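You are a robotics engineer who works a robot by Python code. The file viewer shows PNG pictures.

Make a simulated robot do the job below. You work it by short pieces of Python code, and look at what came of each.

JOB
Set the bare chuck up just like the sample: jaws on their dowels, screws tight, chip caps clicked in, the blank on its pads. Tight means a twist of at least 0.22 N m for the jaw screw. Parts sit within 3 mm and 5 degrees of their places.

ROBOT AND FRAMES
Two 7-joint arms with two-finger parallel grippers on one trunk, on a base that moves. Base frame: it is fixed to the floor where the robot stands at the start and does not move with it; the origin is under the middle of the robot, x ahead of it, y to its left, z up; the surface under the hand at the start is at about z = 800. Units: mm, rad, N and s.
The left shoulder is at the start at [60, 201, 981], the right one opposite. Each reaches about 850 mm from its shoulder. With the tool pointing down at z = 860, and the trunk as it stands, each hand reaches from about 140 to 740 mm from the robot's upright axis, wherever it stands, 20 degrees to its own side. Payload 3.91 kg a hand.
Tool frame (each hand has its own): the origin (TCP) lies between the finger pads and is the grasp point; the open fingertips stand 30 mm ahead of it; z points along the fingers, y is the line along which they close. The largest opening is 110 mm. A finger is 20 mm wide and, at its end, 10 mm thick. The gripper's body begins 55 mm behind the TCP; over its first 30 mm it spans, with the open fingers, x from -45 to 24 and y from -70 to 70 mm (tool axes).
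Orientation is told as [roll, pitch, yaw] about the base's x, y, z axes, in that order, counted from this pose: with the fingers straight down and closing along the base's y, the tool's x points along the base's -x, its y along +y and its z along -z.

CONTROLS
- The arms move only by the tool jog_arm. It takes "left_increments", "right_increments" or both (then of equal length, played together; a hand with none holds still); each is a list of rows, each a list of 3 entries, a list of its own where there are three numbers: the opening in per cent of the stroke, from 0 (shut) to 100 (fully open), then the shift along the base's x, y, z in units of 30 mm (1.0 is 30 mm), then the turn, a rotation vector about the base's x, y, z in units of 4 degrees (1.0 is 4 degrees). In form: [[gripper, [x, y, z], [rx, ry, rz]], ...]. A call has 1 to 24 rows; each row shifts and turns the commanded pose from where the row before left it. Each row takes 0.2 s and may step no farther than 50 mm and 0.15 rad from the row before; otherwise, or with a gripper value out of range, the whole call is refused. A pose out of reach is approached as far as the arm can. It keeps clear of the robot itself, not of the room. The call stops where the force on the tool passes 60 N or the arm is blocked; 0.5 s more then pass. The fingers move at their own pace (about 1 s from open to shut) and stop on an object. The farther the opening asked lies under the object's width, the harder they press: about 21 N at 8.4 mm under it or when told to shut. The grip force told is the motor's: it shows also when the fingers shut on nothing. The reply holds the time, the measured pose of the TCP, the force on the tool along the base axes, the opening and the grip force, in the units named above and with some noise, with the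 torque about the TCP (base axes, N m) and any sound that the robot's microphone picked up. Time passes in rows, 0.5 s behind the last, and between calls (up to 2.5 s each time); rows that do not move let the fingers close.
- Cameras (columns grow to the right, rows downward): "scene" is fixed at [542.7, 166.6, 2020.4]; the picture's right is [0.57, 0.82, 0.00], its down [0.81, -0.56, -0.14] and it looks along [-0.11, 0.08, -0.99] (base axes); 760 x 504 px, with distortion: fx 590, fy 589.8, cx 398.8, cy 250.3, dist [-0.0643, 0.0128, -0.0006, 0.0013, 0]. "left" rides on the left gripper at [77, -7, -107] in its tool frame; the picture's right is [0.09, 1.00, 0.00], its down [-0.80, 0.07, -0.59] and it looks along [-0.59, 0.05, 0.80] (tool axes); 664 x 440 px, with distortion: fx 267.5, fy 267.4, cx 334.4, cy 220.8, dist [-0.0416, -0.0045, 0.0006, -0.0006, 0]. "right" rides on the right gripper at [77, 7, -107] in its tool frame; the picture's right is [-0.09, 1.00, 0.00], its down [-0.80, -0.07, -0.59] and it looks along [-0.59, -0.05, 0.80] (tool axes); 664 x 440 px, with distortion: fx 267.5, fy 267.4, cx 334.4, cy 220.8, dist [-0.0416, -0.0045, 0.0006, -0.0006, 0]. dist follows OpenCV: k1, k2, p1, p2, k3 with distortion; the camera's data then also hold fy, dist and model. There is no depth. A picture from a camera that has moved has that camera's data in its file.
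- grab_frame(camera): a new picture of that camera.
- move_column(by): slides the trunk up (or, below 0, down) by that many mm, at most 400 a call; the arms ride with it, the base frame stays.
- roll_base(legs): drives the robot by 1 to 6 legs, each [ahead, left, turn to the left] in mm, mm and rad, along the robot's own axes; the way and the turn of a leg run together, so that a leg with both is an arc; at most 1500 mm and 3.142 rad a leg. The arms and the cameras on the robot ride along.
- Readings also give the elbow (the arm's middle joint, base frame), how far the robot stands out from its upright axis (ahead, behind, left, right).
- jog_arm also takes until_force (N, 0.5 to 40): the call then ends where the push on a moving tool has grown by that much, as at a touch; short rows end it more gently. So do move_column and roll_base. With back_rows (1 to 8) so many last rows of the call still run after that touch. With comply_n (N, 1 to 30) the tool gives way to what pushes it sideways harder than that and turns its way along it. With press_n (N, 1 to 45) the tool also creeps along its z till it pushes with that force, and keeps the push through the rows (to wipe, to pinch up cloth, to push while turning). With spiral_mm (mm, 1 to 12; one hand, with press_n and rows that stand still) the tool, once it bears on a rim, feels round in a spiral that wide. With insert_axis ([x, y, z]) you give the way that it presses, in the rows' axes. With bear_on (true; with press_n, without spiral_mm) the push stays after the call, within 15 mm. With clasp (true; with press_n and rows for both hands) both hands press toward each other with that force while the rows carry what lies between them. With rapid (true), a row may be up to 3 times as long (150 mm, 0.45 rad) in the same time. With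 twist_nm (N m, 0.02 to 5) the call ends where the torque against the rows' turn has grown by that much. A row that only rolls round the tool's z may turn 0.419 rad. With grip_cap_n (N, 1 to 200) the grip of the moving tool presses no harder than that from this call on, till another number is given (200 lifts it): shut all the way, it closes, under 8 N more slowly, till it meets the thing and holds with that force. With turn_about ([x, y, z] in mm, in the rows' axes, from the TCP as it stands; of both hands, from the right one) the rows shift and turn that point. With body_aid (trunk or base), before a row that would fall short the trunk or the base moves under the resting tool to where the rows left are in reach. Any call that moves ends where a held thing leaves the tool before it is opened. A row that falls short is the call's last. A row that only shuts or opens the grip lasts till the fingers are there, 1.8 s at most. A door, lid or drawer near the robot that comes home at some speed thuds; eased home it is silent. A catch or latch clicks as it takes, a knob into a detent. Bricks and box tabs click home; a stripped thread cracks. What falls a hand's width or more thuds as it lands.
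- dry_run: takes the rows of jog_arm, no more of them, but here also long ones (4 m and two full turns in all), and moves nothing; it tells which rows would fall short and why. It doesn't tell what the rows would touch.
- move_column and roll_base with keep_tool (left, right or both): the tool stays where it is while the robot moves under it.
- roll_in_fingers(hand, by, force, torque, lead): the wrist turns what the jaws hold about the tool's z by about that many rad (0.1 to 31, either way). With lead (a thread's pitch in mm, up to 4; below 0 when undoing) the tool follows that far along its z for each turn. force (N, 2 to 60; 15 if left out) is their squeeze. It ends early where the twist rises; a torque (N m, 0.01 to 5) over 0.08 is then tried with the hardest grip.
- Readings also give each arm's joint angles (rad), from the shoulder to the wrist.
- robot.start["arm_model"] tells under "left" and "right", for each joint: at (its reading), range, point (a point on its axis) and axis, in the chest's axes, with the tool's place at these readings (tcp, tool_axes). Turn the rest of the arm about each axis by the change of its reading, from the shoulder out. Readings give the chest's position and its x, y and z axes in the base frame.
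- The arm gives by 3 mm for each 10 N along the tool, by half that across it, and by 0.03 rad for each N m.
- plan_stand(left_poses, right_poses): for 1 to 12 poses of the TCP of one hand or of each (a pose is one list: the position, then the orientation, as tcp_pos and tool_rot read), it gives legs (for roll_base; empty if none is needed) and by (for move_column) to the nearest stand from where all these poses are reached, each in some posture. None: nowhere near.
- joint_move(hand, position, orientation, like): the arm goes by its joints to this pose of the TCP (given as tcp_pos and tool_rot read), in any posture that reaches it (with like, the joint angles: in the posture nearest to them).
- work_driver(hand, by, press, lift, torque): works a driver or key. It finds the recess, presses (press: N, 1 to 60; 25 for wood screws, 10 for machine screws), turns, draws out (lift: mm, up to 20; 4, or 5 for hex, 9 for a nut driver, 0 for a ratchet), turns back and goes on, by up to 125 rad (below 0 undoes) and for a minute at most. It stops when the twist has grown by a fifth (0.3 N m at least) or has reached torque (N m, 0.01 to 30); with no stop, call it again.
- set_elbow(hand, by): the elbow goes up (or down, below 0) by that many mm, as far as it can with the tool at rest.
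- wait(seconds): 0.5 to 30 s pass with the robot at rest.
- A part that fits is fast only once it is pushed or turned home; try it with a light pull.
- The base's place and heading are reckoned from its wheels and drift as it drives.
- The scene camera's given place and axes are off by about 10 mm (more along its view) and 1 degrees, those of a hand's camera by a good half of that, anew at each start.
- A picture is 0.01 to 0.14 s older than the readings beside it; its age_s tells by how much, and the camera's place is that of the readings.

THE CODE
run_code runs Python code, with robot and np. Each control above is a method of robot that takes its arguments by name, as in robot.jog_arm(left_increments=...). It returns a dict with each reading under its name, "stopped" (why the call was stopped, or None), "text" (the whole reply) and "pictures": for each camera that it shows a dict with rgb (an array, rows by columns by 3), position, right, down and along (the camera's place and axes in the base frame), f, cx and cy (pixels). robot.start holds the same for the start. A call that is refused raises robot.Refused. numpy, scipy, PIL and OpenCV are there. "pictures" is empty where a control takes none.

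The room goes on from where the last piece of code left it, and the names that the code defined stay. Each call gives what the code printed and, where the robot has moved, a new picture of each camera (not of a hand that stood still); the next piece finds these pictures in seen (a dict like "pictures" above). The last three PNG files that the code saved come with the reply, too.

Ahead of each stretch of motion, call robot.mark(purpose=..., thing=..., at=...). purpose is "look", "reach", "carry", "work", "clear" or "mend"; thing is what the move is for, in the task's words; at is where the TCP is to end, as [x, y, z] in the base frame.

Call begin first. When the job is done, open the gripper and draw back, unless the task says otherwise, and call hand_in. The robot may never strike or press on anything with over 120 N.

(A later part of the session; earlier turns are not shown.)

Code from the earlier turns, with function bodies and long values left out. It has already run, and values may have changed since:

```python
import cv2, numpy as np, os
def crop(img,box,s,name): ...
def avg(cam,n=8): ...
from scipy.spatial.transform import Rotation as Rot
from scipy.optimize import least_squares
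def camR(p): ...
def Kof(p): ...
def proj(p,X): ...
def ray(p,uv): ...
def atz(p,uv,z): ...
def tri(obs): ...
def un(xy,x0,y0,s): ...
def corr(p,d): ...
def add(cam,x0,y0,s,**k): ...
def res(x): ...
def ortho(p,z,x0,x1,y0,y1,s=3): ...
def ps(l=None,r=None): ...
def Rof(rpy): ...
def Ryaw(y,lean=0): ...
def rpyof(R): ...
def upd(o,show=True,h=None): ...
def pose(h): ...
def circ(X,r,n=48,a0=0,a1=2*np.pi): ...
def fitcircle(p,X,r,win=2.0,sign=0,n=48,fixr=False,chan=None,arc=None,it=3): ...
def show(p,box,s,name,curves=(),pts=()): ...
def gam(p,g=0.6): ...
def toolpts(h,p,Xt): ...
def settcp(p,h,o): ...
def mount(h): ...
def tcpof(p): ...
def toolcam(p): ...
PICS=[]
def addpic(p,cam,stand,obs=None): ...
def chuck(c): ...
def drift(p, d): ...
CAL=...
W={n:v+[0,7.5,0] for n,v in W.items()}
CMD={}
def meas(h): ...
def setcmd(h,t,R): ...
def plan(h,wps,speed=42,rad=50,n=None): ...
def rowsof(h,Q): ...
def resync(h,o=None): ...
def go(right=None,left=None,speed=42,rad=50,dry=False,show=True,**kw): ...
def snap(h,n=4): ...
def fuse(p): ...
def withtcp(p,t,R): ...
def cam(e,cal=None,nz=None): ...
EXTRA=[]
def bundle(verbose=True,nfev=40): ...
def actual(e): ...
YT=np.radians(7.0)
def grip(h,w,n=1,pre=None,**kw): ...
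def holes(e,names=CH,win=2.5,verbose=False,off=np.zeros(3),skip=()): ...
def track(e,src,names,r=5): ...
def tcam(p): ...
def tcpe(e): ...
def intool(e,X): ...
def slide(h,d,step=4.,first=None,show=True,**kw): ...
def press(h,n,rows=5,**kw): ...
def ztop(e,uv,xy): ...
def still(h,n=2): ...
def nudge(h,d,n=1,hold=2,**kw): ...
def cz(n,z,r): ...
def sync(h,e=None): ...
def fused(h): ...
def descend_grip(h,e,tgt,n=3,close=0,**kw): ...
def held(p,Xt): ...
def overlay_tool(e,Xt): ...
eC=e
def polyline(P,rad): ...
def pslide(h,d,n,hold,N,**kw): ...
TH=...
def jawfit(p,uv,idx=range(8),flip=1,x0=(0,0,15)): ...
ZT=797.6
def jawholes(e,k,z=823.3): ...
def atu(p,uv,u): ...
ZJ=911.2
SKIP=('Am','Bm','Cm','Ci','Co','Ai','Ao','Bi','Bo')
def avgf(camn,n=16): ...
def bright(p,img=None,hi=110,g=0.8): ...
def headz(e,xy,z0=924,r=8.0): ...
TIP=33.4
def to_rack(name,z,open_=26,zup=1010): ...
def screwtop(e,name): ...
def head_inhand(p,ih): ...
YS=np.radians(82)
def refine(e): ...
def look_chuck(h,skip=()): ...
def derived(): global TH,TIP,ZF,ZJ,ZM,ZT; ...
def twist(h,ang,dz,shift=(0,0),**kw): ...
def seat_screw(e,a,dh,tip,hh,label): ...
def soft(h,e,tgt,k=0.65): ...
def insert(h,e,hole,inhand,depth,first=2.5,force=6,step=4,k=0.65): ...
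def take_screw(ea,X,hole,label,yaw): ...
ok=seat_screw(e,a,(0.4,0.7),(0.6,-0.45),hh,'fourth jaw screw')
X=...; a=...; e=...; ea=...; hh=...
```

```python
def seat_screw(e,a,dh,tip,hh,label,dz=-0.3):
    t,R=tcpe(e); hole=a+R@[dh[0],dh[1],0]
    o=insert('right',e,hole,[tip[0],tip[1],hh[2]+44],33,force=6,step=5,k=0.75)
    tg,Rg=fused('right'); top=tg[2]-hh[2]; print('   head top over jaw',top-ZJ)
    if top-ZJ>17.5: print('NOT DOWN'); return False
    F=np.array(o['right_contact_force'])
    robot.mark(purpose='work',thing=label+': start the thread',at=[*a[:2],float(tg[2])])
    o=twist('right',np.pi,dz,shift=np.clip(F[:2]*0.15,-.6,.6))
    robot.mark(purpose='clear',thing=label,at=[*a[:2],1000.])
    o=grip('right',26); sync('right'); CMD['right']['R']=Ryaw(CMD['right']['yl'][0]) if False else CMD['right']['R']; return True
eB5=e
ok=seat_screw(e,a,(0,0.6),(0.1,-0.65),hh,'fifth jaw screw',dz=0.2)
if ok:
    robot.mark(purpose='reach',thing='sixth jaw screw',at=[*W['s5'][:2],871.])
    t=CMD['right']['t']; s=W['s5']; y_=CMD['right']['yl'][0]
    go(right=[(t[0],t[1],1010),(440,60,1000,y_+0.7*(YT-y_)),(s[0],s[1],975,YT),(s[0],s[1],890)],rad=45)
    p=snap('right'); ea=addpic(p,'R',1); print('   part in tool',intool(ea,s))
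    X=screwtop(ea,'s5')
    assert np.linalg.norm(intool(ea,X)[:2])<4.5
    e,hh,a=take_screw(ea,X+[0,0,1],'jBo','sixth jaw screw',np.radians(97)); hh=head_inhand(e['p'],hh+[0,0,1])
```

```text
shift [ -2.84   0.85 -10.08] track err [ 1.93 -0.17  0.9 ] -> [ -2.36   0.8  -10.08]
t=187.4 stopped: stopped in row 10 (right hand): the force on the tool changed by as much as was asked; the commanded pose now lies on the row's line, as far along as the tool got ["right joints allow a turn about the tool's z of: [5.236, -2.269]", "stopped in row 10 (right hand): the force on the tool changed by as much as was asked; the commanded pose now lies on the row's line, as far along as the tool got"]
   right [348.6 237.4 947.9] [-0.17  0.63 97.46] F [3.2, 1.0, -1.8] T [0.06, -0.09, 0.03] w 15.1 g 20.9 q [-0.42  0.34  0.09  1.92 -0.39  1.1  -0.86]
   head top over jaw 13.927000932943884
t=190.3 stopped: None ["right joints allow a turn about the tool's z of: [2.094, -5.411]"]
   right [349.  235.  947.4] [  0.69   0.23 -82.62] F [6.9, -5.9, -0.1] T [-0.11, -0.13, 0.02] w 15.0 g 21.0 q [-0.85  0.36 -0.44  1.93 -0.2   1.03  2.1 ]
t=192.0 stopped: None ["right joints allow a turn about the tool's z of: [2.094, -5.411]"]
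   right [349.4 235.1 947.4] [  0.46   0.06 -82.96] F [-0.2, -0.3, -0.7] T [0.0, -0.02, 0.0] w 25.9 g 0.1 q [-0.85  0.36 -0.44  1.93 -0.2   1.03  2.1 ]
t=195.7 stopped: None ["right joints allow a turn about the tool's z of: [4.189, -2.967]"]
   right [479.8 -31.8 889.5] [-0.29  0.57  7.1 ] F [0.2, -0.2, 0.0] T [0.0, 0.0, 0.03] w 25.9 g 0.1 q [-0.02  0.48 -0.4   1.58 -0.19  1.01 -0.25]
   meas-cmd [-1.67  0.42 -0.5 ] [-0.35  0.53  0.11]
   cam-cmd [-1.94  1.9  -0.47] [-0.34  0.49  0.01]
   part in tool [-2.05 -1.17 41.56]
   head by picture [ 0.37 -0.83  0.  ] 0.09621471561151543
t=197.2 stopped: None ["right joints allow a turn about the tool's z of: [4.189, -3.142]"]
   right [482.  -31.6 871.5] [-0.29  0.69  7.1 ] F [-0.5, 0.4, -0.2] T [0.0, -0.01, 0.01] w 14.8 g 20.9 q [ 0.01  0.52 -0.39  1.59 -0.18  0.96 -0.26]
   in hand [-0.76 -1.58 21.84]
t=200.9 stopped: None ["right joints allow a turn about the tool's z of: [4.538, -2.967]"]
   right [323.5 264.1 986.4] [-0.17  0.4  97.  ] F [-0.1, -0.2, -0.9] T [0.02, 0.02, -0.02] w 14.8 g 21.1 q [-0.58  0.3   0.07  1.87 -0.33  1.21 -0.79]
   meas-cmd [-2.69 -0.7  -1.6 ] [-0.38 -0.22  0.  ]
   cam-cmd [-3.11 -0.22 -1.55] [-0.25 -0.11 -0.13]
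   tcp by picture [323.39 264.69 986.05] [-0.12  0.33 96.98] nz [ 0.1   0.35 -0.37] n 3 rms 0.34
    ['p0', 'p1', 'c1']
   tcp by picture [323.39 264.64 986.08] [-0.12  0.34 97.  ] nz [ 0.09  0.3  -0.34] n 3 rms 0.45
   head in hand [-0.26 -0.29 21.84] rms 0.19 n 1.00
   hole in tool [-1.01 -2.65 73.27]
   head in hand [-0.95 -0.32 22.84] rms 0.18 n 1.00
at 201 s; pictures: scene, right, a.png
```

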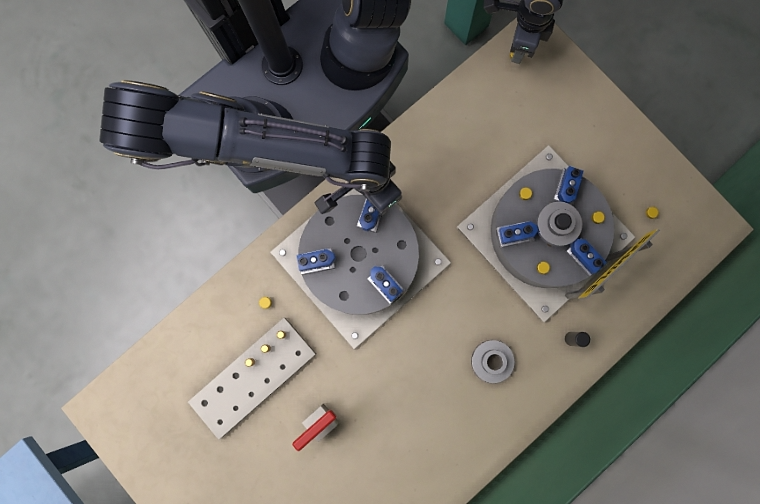

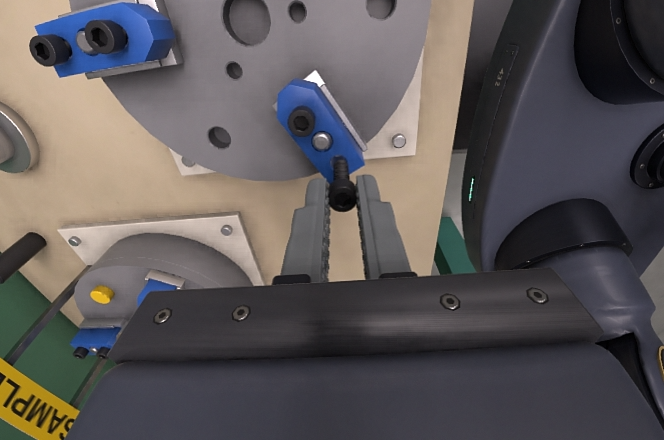

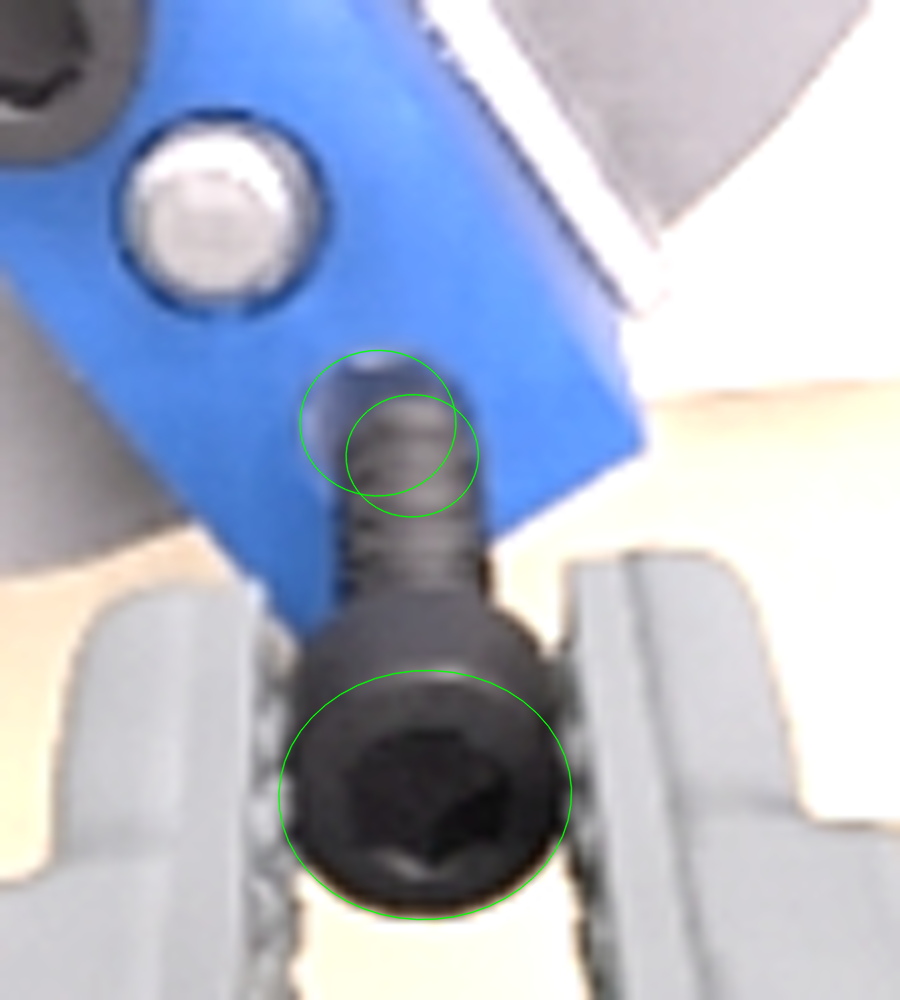

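```python
eB6=e
ok=seat_screw(e,a,(0,0.3),(-0.55,-0.3),hh,'sixth jaw screw',dz=0.0)
S3=avg('scene',8); eS3=addpic(S3,'S',0)
show(cam(eS3),(280,390,350,460),12,'a.png')
show(cam(eC),(0,210,170,345),7,'b.png')
show(cam(PICS[1]),(295,205,375,290),12,'c.png')
```

```text
shift [ 2.    0.67 -6.43] track err [-2.81 -0.16 -1.92] -> [ 1.5   0.63 -6.43]
t=203.4 stopped: stopped in row 9 (right hand): the force on the tool changed by as much as was asked; the commanded pose now lies on the row's line, as far along as the tool got ["right joints allow a turn about the tool's z of: [5.061, -2.443]", "stopped in row 9 (right hand): the force on the tool changed by as much as was asked; the commanded pose now lies on the row's line, as far along as the tool got"]
   right [325.2 266.7 950.2] [-0.11  0.29 97.06] F [-1.2, 0.0, -0.9] T [-0.01, 0.03, 0.02] w 14.7 g 21.1 q [-0.56  0.36  0.06  1.93 -0.35  1.09 -0.77]
   head top over jaw 13.91287302498256
t=206.2 stopped: None ["right joints allow a turn about the tool's z of: [1.92, -6.109]"]
   right [326.5 264.7 948.5] [ -0.23   0.11 -83.08] F [1.8, -7.5, -0.3] T [-0.25, -0.05, 0.0] w 14.7 g 20.3 q [-1.03  0.4  -0.54  1.94 -0.12  1.04  2.14]
t=208.1 stopped: None ["right joints allow a turn about the tool's z of: [1.92, -6.109]"]
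   right [327.4 265.4 948.3] [ -0.34   0.06 -83.54] F [-0.5, -0.1, 0.0] T [0.01, 0.01, -0.03] w 25.8 g 0.1 q [-1.03  0.4  -0.54  1.93 -0.12  1.04  2.15]
at 208 s; pictures: scene, right, a.png, b.png, c.png
```

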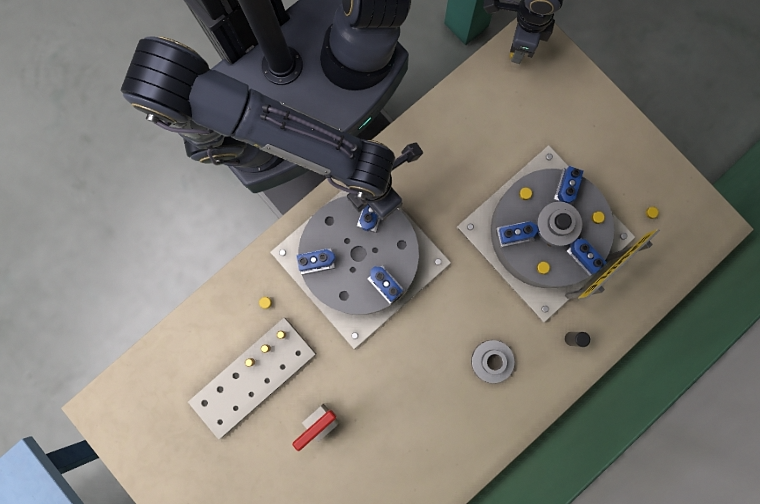

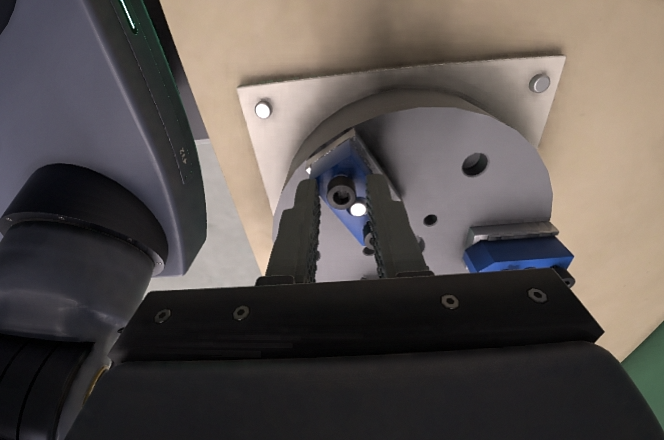

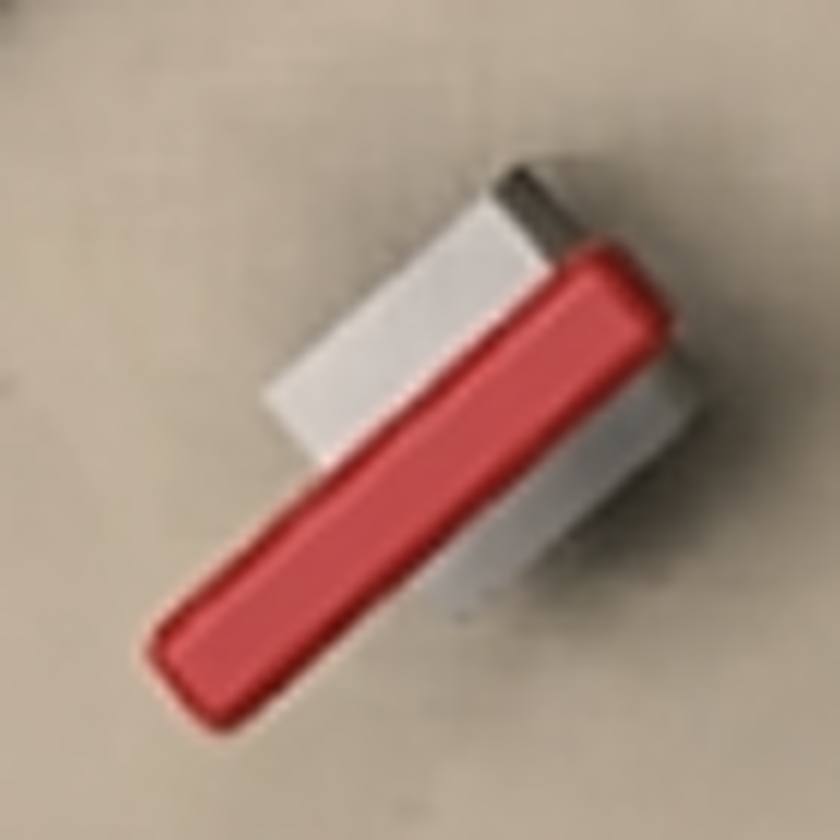

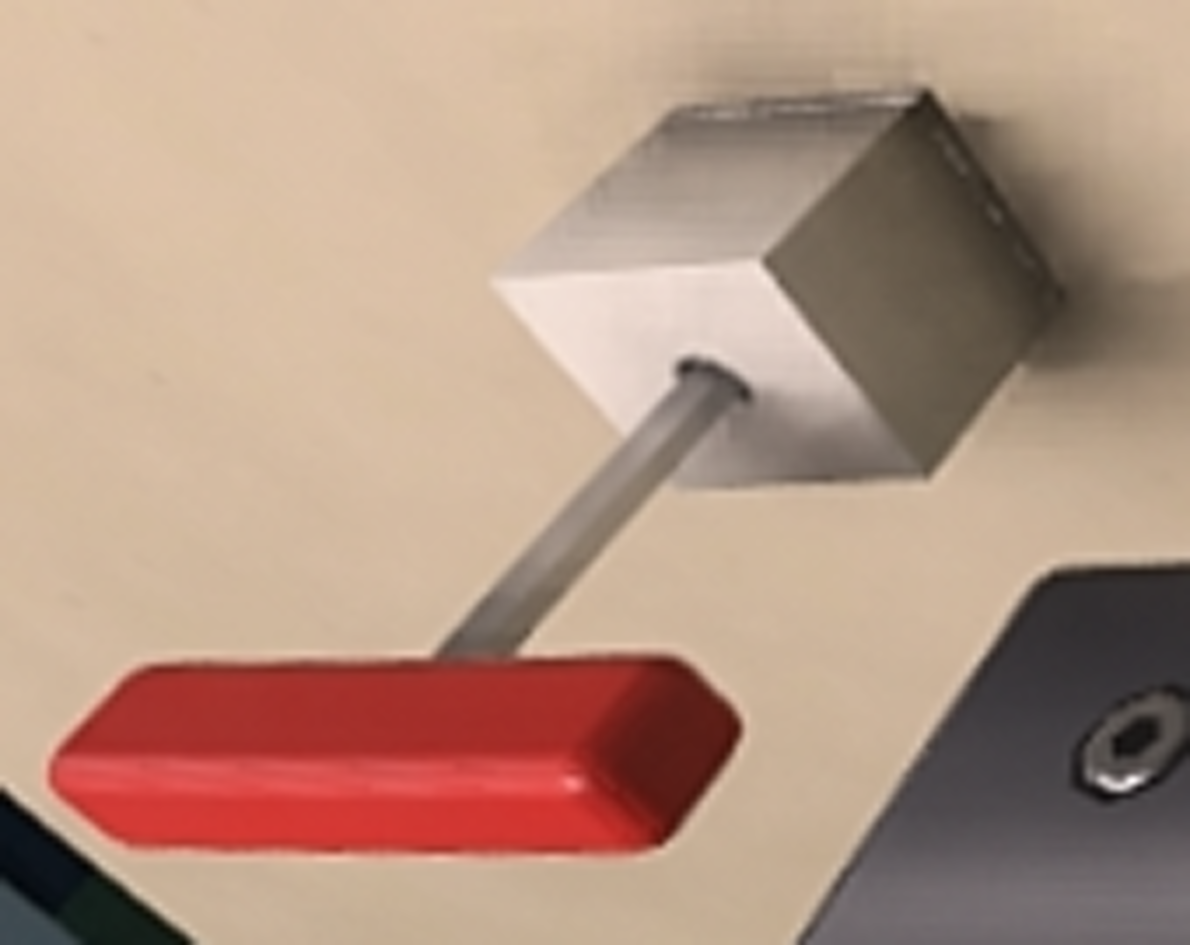

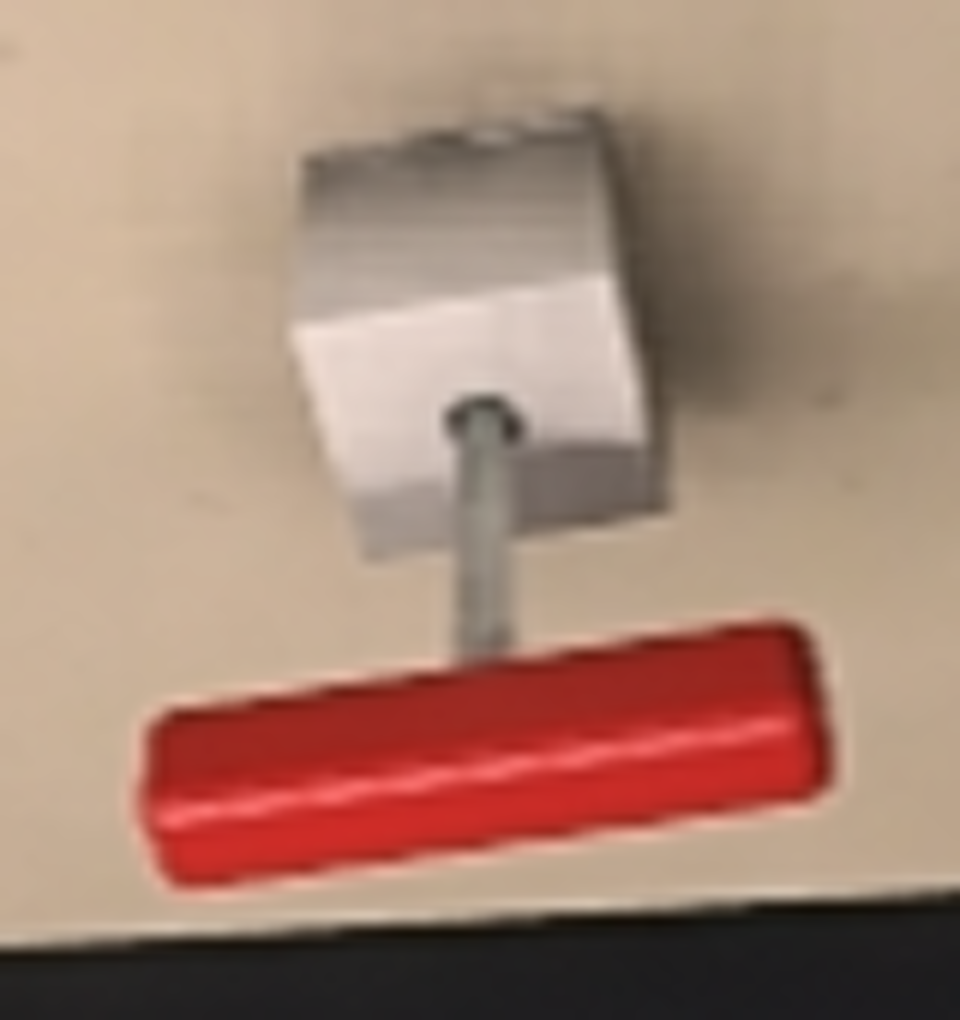

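```python
eR0=PICS[1]
for nm,(s_,c_,r_) in {'ka':((261,400),(490,281),(291,330)),'kb':((490,190),(762,260),(611,273)),'kc':(None,(930,478),(672,510)),'kd':((459,622),(678,488),(362,560)),'kh2':(None,(714,381),(484,421))}.items():
    ob=[(cam(eC),un(c_,0,210,7)),(cam(eR0),un(r_,295,205,12))]+([(cam(eS3),un(s_,280,390,12))] if s_ else [])
    W[nm]=tri(ob); print(nm,W[nm])
from scipy.spatial import ConvexHull
def redcontour(e,box):
    x0,y0_,x1,y1=box; a=cv2.resize(e['p']['rgb'][y0_:y1,x0:x1].astype(np.float32),None,fx=6,fy=6,interpolation=cv2.INTER_CUBIC)
    g=a[...,1]; m=((a[...,0]-a[...,1])/(a.sum(2)+1)>0.17).astype(np.uint8)
    cs,_=cv2.findContours(m,cv2.RETR_EXTERNAL,cv2.CHAIN_APPROX_NONE); c=max(cs,key=len)[:,0,:][::6]
    return (c+.5)/6-.5+[x0,y0_]
sph=np.array([[np.cos(a)*np.cos(b),np.sin(a)*np.cos(b),np.sin(b)] for a in np.arange(0,6.28,.52) for b in (-1.57,-1,-.5,0,.5,1,1.57)])
def boxpts(x,rr=3.):
    cx,cy,zt,yaw,L,Wd,H=x[:7]; P=np.array([[sx*(Wd/2-rr),sy*(L/2-rr),-H/2+sz*(H/2-rr)] for sx in(-1,1) for sy in(-1,1) for sz in(-1,1)])
    P=(P[:,None]+rr*sph[None]).reshape(-1,3); return P@Rot.from_euler('z',yaw).as_matrix().T+[cx,cy,zt]
def sil(p,P,c):
    h=ConvexHull(proj(p,P)); return (c@h.equations[:,:2].T+h.equations[:,2]).max(1)
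KC=[(cam(eC),redcontour(eC,(0,295,115,345))),(cam(eR0),redcontour(eR0,(300,250,375,282))),(cam(eS3),redcontour(eS3,(285,400,345,458)))]
q=least_squares(lambda x:np.concatenate([sil(p,boxpts(x),c) for p,c in KC]),[618,-72,925,TH,90,20,20],loss='soft_l1',f_scale=.3,x_scale=[1,1,1,.01,1,1,1]); print(q.x,np.degrees(q.x[3]),np.std(q.fun))
KEY=q.x.copy()
```

```text
ka [601.   -98.17 843.93]
kb [594.07 -48.49 843.93]
kc [642.41 -42.19 844.42]
kd [649.39 -91.84 843.49]
kh2 [621.38 -70.3  844.11]
[622.07 -70.46 925.11   0.13  93.14  18.77  20.49] 7.323339365862143 0.2724932320922864
at 208 s; pictures: none, as the robot has not moved
```

```python
t=CMD['right']['t']; y_=CMD['right']['yl'][0]; K=np.array([621.8,-70.4,915.]); YK=np.radians(7.3)
wr=[(t[0],t[1],1015),(480,90,1025,y_+0.65*(YK-y_),0,85),(K[0],K[1],1025,YK,0,110),(K[0],K[1],968)]
go(right=wr,rad=45,dry=True)
robot.mark(purpose='reach',thing='T-key',at=K.tolist())
go(right=wr,rad=45)
p=snap('right'); ek=addpic(p,'R',1)
show(cam(ek),(220,90,470,260),5,'a.png',pts=[W[n] for n in ('ka','kb','kc','kd','kh2')],curves=[boxpts(KEY)[ConvexHull(proj(cam(ek),boxpts(KEY))).vertices]])
print(intool(ek,[*KEY[:3]]),intool(ek,W['kh2']))
```

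```text
17 rows; every row is in reach
t=212.0 stopped: None ["right joints allow a turn about the tool's z of: [3.491, -2.793]"]
   right [623.5 -68.8 969.1] [0.   0.52 8.02] F [-0.2, 0.2, 0.9] T [0.01, 0.01, 0.04] w 109.9 g 0.1 q [ 0.14  0.88 -0.35  0.58 -0.06  1.59 -0.39]
   meas-cmd [1.7 1.6 1.1] [-0.07  0.51  0.72]
   cam-cmd [0.01 2.64 2.6 ] [0.05 0.52 0.7 ]
[ 0.48 -2.13 44.75] [  0.42  -1.96 125.75]
at 212 s; pictures: scene, right, a.png
```

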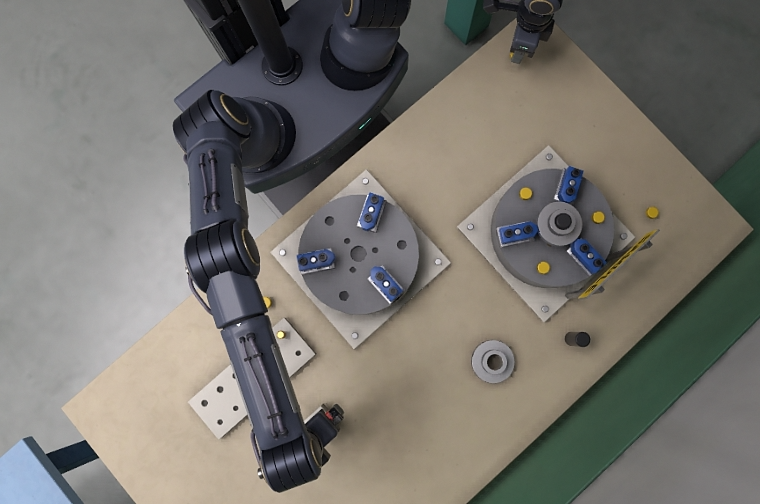

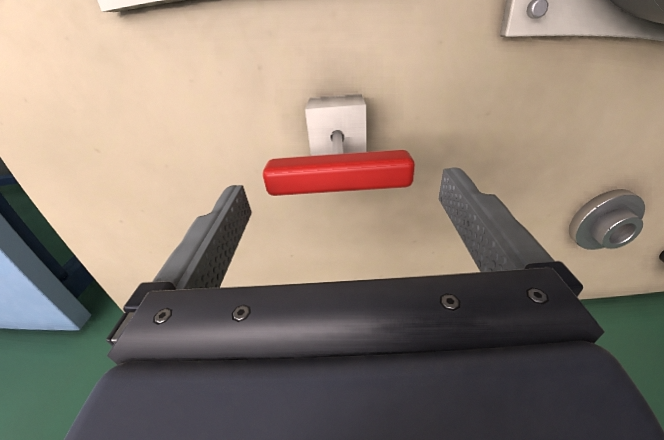

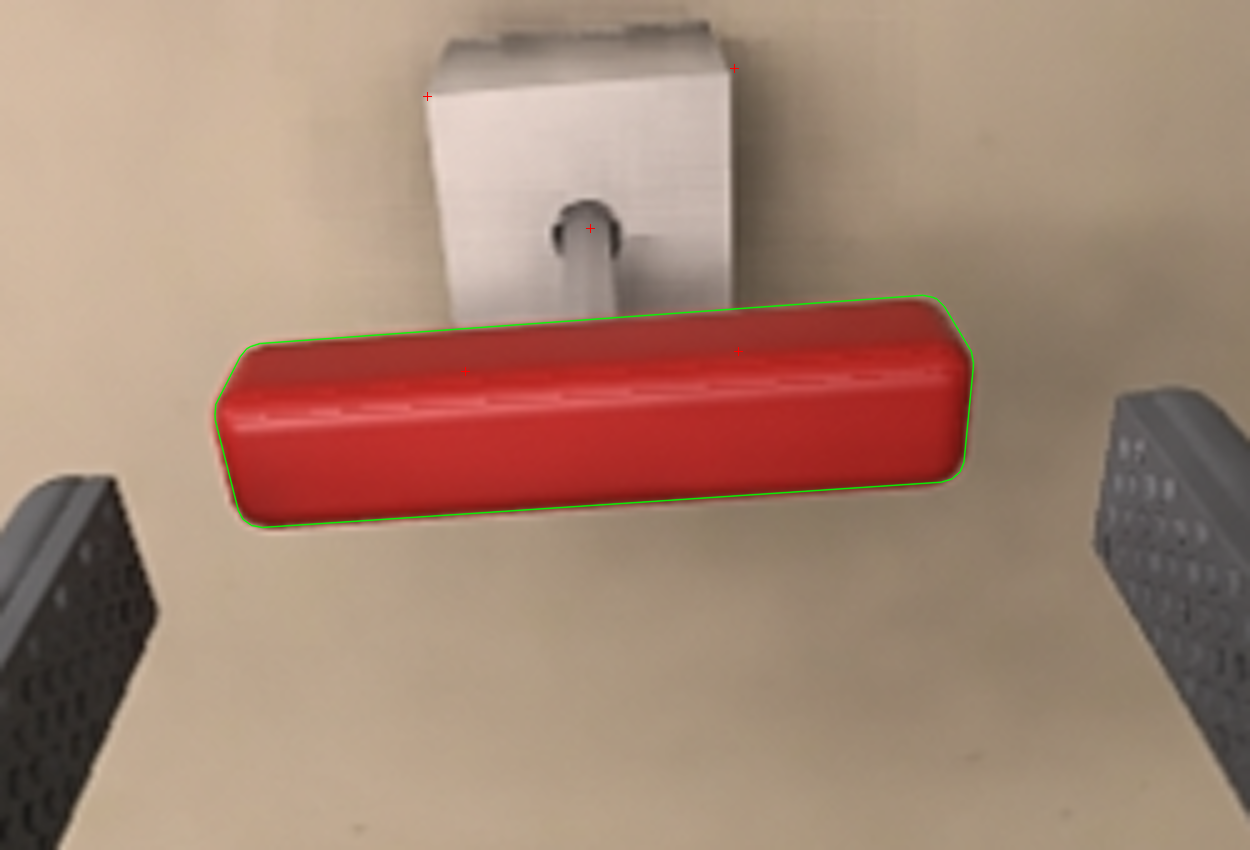

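```python
def square(h,e=None,k=1.0):
    """take the measured orientation as the present one, so that the next move turns out its error"""
    R=tcpe(e)[1] if e is not None else fused(h)[1]
    CMD[h]['R']=Rot.from_rotvec(k*Rot.from_matrix(R@CMD[h]['R'].T).as_rotvec()).as_matrix()@CMD[h]['R']
square('right',ek)
t,R=tcpe(ek); d=soft('right',ek,K+[0,-0.2,0],k=0.7)-t; c=CMD['right']['t']
go(right=[(c[0]+d[0],c[1]+d[1],c[2]-14),(c[0]+d[0],c[1]+d[1],c[2]+d[2])],speed=18,rad=5)
p=snap('right'); ek2=addpic(p,'R',1)
c2=redcontour(ek2,(230,170,460,270)); pt=tcam(p)
def keyfit(p,c,x0=(0,0,0)):
    pt=tcam(p); B=boxpts([0,0,KEY[6]/2,0,*KEY[4:7]])
    q=least_squares(lambda x:np.r_[sil(pt,B@Rot.from_rotvec(x[3:]).as_matrix().T+x[:3],c),x[4]/.03],np.r_[x0,0,0,0],loss='soft_l1',f_scale=.3,x_scale=[1,1,1,.01,.01,.01]); print('   handle in tool',q.x[:3],np.degrees(q.x[3:]),np.std(q.fun)); return q.x
kx=keyfit(p,c2); print(intool(ek2,W['kh2']),intool(ek2,KEY[:3]))
show(cam(ek2),(220,100,470,280),5,'a.png',pts=[W[n] for n in ('ka','kb','kh2')],curves=[boxpts(KEY)[ConvexHull(proj(cam(ek2),boxpts(KEY))).vertices]])
```

```text
t=213.6 stopped: None ["right joints allow a turn about the tool's z of: [3.665, -2.793]"]
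   right [621.3 -69.  915.2] [0.17 0.06 7.56] F [1.2, 0.4, 0.6] T [-0.01, 0.01, -0.02] w 109.9 g 0.0 q [ 0.15  0.88 -0.35  0.75 -0.06  1.41 -0.38]
   meas-cmd [0.1  3.12 0.94] [0.16 0.08 0.26]
   cam-cmd [-2.02  4.03  0.07] [0.2  0.13 0.09]
   handle in tool [ 2.32 -3.79 -3.75] [ -0.16 -12.74   0.04] 2.3196175599815008
[-1.   -2.13 70.65] [ -1.55  -2.11 -10.35]
at 214 s; pictures: scene, right, a.png
```

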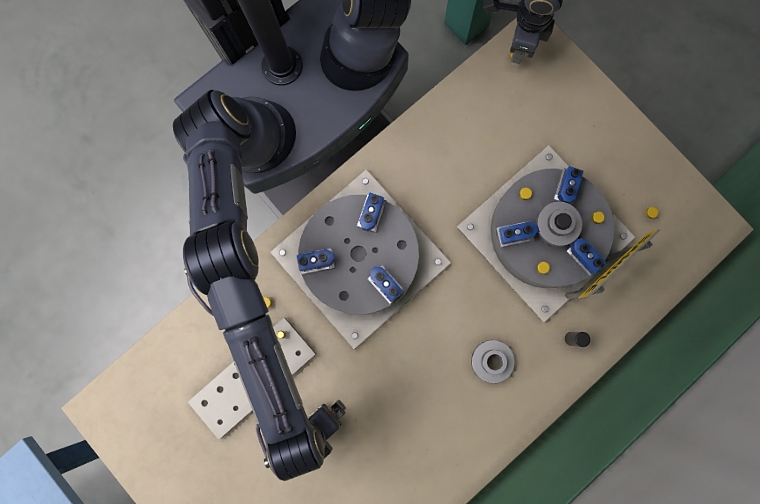

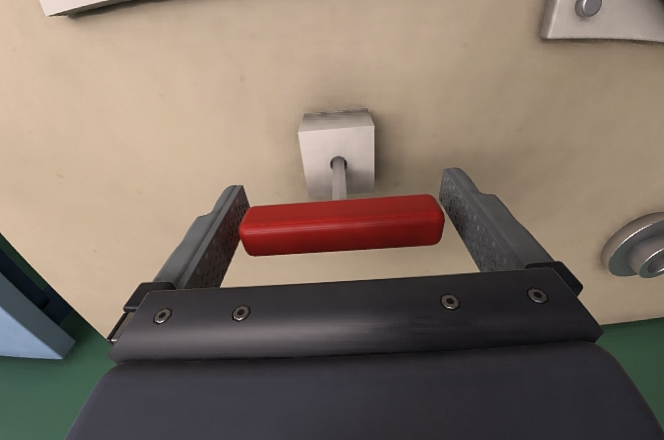

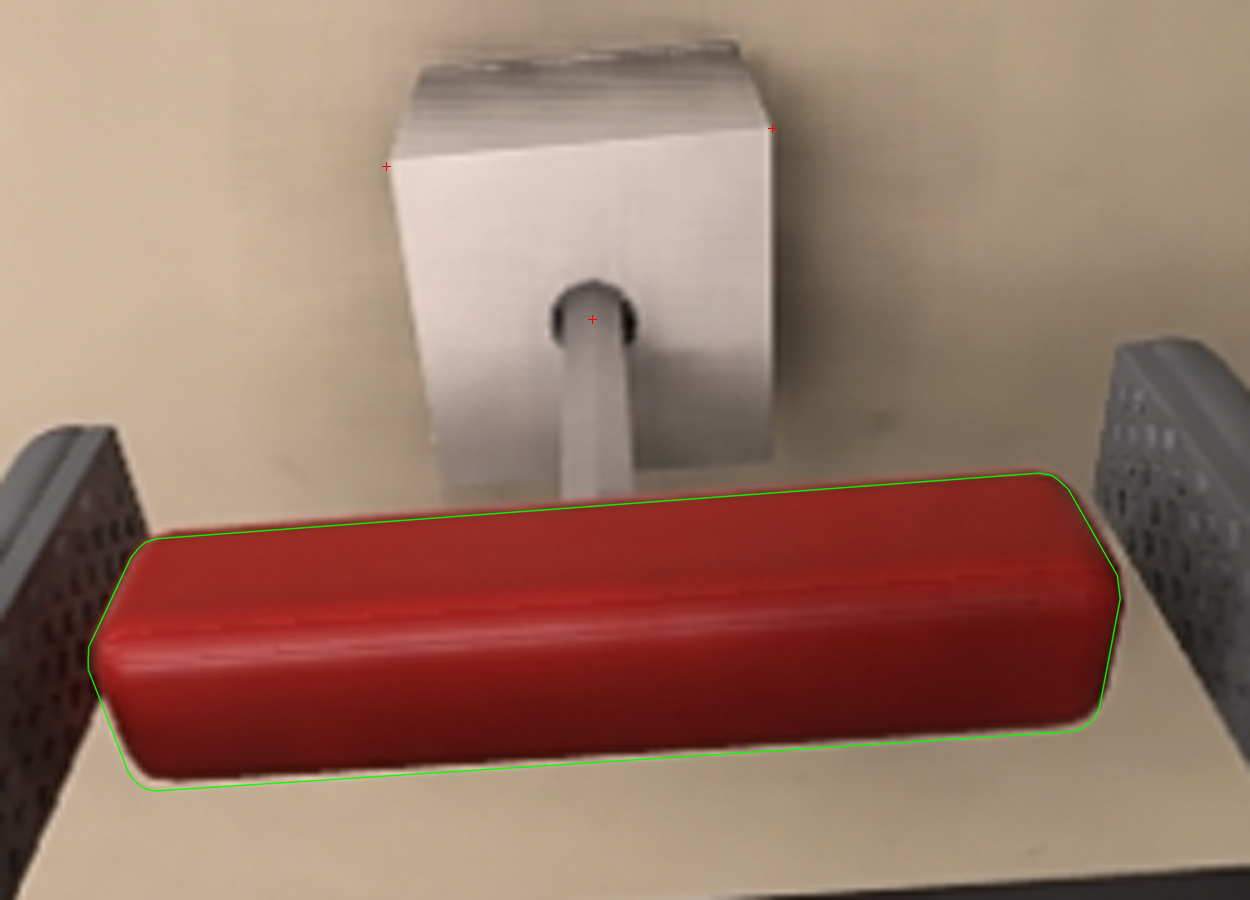

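```python
t,R=tcpe(ek2)
o=grip('right',0,pre=R@np.array([-0.5,-1.5,0]))
tg,Rg=fused('right'); KEYHOME=(tg,Rg); print(tg,(W['kh2']-tg)@Rg)
p=snap('right'); ek3=addpic(p,'R',1)
assert 85<o['right_gripper_width']<96
t=CMD['right']['t']; a=W['jCo']
robot.mark(purpose='carry',thing='T-key to the first screw',at=[*a[:2],1040.])
go(right=[(t[0],t[1],1000),(540,110,1085),(a[0],a[1],1090),(a[0],a[1],1052)],rad=40,speed=36)
e=look_chuck('right',skip=SKIP)
show(bright(cam(e),None,200),(290,100,400,220),9,'a.png',curves=[circ([*a[:2],ZJ+13],8)]+[overlay_tool(e,circ([0,0,z],4)) for z in (100,110)])
```

```text
t=215.6 stopped: None ["right joints allow a turn about the tool's z of: [3.665, -2.793]"]
   right [621.5 -69.4 915.2] [0.17 0.29 7.45] F [0.4, -0.5, 0.0] T [-0.02, -0.04, -0.01] w 94.8 g 20.8 q [ 0.15  0.89 -0.35  0.74 -0.06  1.42 -0.38]
[619.99 -69.57 915.23] [-1.56 -1.13 71.11]
   cam-cmd [-3.41  3.81  1.01] [0.17 0.19 0.19]
t=218.9 stopped: None ["right joints allow a turn about the tool's z of: [3.491, -3.491]"]
   right [ 491.9  197.2 1052.2] [-0.06  0.23  7.33] F [-0.9, -0.5, -0.4] T [-0.03, 0.01, 0.0] w 94.8 g 20.8 q [-0.55  0.54 -0.36  1.23 -0.16  1.49  0.23]
   meas-cmd [0.02 1.6  0.2 ] [-0.09  0.22  0.03]
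   cam-cmd [-0.83  2.21  1.27] [0.13 0.1  0.12]
   tcp by picture [ 491.9   197.89 1053.08] [0.05 0.15 7.42] nz [0.43 0.38 0.34] n 3 rms 0.43
    ['p2', 'c1', 'c2']
   tcp by picture [ 491.9   197.89 1053.07] [0.05 0.15 7.42] nz [0.43 0.39 0.33] n 3 rms 0.43
at 219 s; pictures: scene, right, a.png
```

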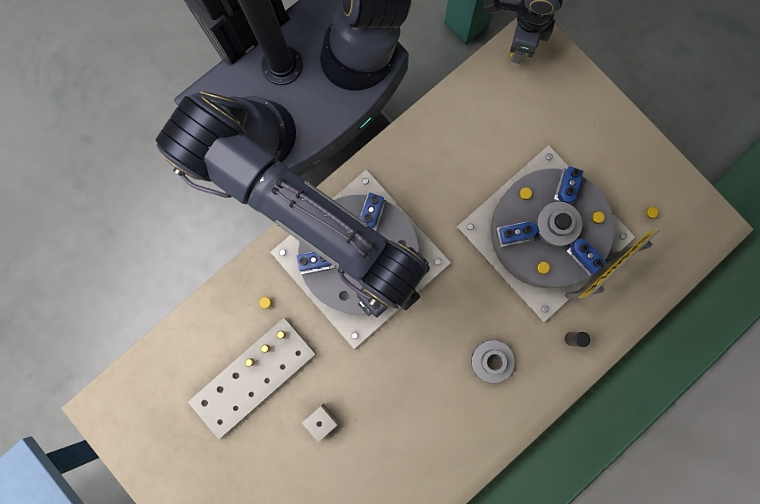

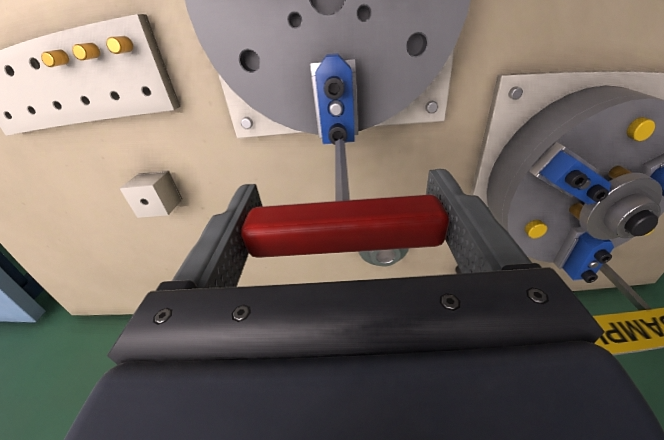

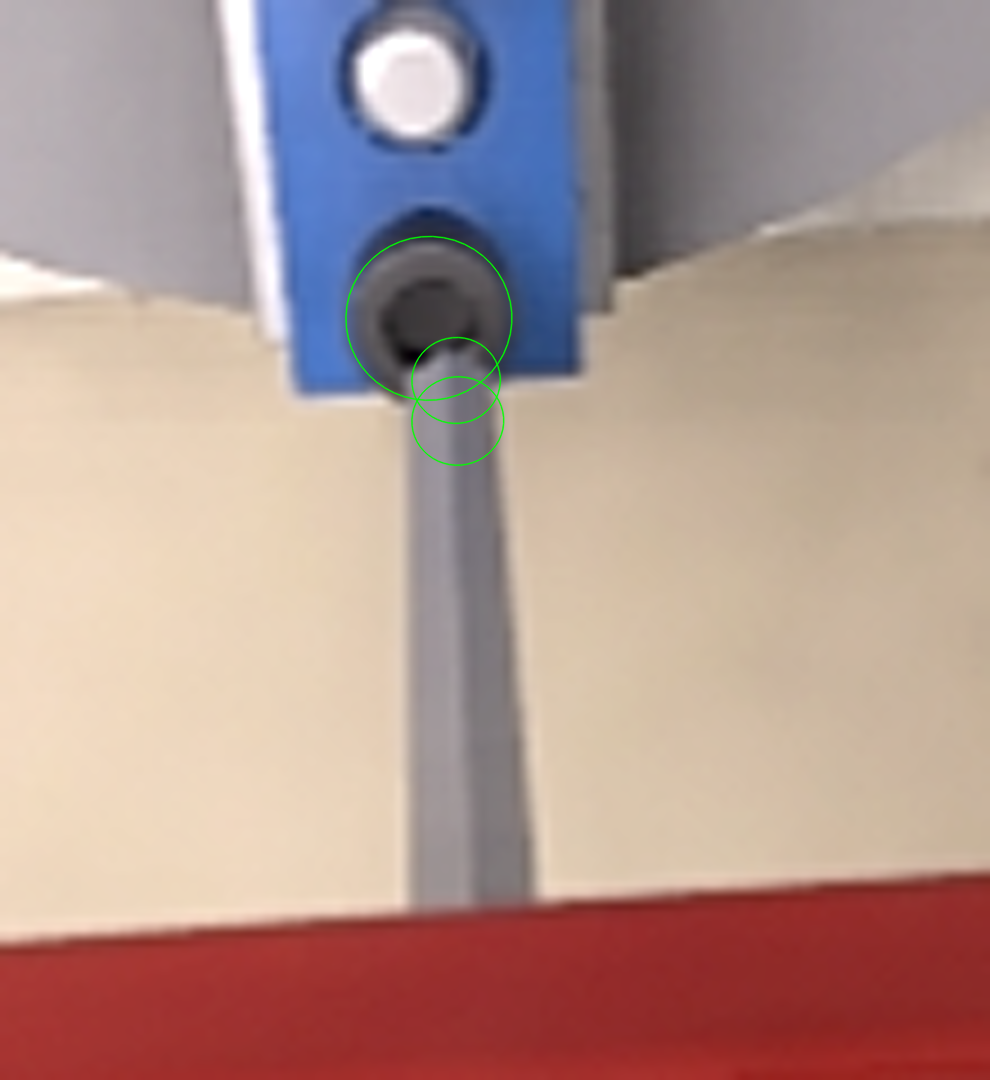

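```python
KT=np.array([-0.8,-0.7,111.])
def aim_key(e,a,ztop,gap=6.,k=0.7):
    t,R=tcpe(e); want=np.array([a[0],a[1],ztop+gap])-R@KT; d=soft('right',e,want,k)-t; print('   shift',want-t,'->',d)
    return d
d=aim_key(e,a,ZJ+13); c=CMD['right']['t']
go(right=[tuple(c+d)],speed=8)
e=look_chuck('right',skip=SKIP); print('screw - tip (tool)',intool(e,[*a[:2],ZJ+13])-KT)
def keyview(e,a,z,name='a.png'):
    show(bright(cam(e),None,200),(305,105,375,175),13,name,curves=[circ([*a[:2],z],8),overlay_tool(e,circ(KT,4.3))])
keyview(e,a,ZJ+13)
```

```text
shift [ -0.62  -1.76 -10.25] -> [-0.61 -1.16 -9.61]
t=220.6 stopped: None ["right joints allow a turn about the tool's z of: [3.491, -3.491]"]
   right [ 489.9  194.8 1041.8] [-0.06  0.23  7.33] F [-0.4, 0.3, 0.3] T [0.02, 0.02, 0.01] w 94.8 g 20.9 q [-0.55  0.53 -0.37  1.27 -0.16  1.45  0.23]
   meas-cmd [-1.37  0.35 -0.59] [-0.09  0.22  0.03]
   cam-cmd [-1.89  0.6  -0.27] [0.01 0.14 0.17]
   tcp by picture [ 490.12  195.68 1042.08] [-0.01  0.17  7.37] nz [0.48 0.76 0.12] n 2 rms 0.29
    ['p1', 'c1']
   tcp by picture [ 490.11  195.68 1042.08] [-0.01  0.17  7.37] nz [0.47 0.76 0.12] n 2 rms 0.34
screw - tip (tool) [-1.29  0.41  5.26]
at 221 s; pictures: scene, right, a.png
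```

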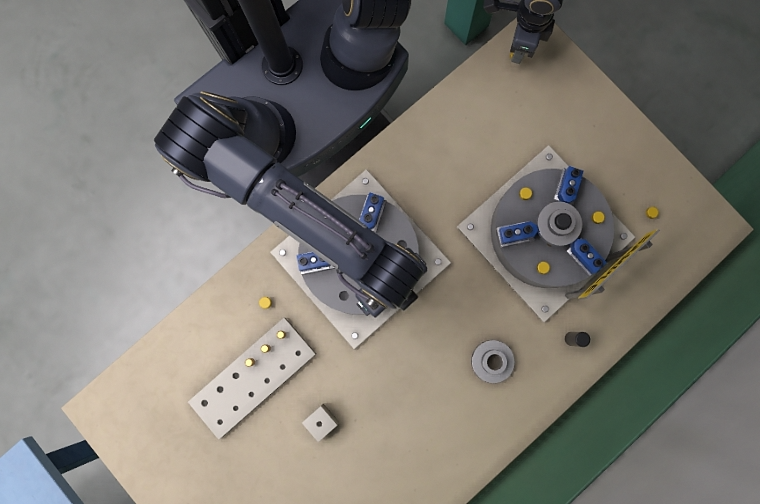

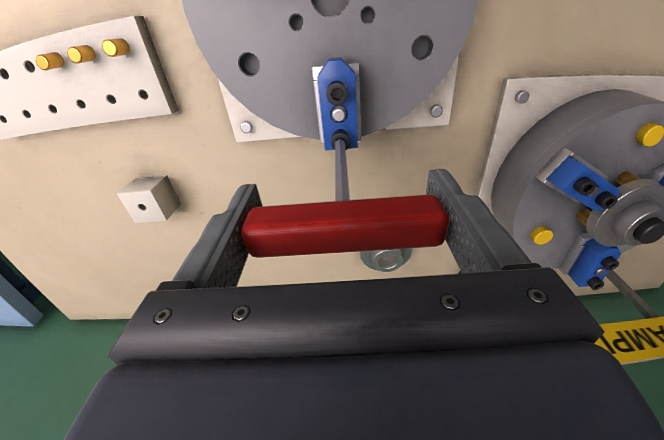

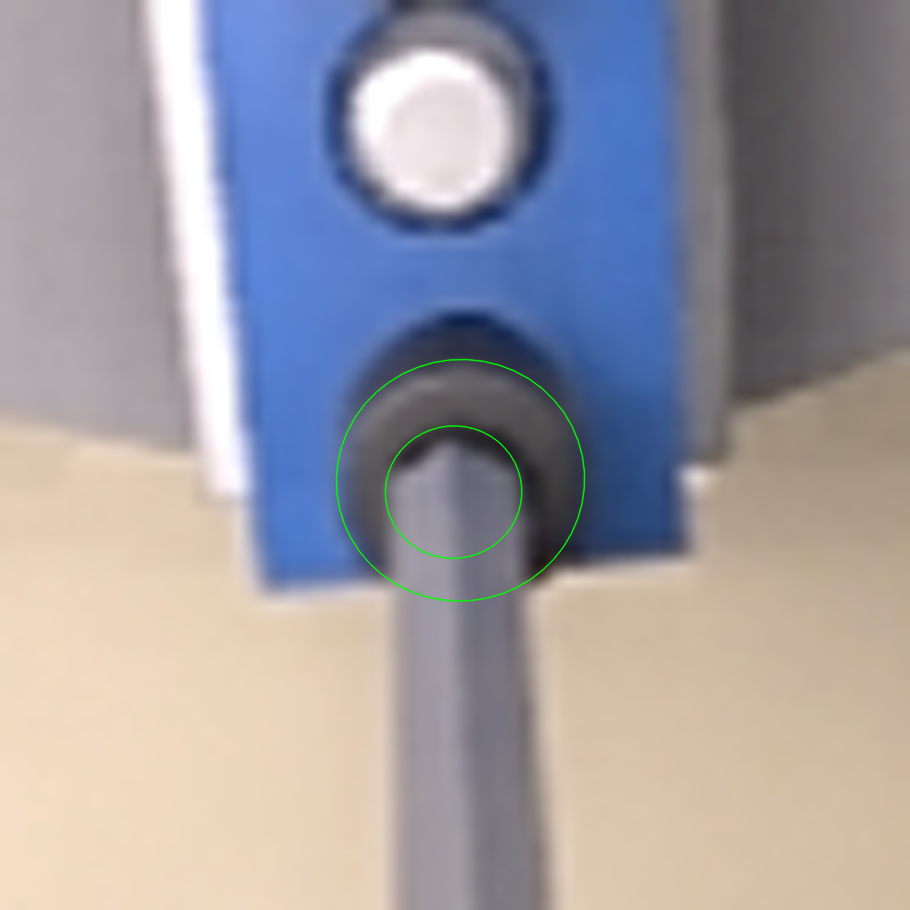

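```python
def drive(label,a,by=30,torque=0.33,press=10,lift=5):
    robot.mark(purpose='work',thing=label+': tighten with the key',at=[*a[:2],1030.])
    o=upd(robot.work_driver(hand='right',by=by,press=press,lift=lift,torque=torque),True,'right'); resync('right')
    CMD['right']['yl']=(rpyof(CMD['right']['R'])[2],0.); return o
o=drive('far jaw, outer screw',a)
e=look_chuck('right',skip=SKIP); print('screw - tip (tool)',intool(e,[*a[:2],ZJ+10])-KT)
keyview(e,a,ZJ+10)
```

```text
t=275.4 stopped: None ['turned: 9.669']
   right [ 491.3  193.7 1036.1] [   0.06    0.97 -154.47] F [-0.3, -0.4, -0.8] T [0.0, 0.01, 0.0] w 94.8 g 20.7 q [-0.84  0.64 -0.9   1.3   0.14  1.41  2.83]
   cam-cmd [ 0.15  1.63 -0.11] [-0.    0.08 -0.04]
   tcp by picture [ 491.79  194.18 1035.98] [   0.04    0.95 -154.47] nz [ 0.42 -0.34 -0.07] n 3 rms 1.02
    ['p1', 'c0', 'c1']
   tcp by picture [ 491.8   194.17 1035.99] [   0.04    0.95 -154.47] nz [ 0.43 -0.34 -0.06] n 3 rms 1.00
screw - tip (tool) [-0.38 -0.64  2.17]
at 275 s; pictures: scene, right, a.png
```

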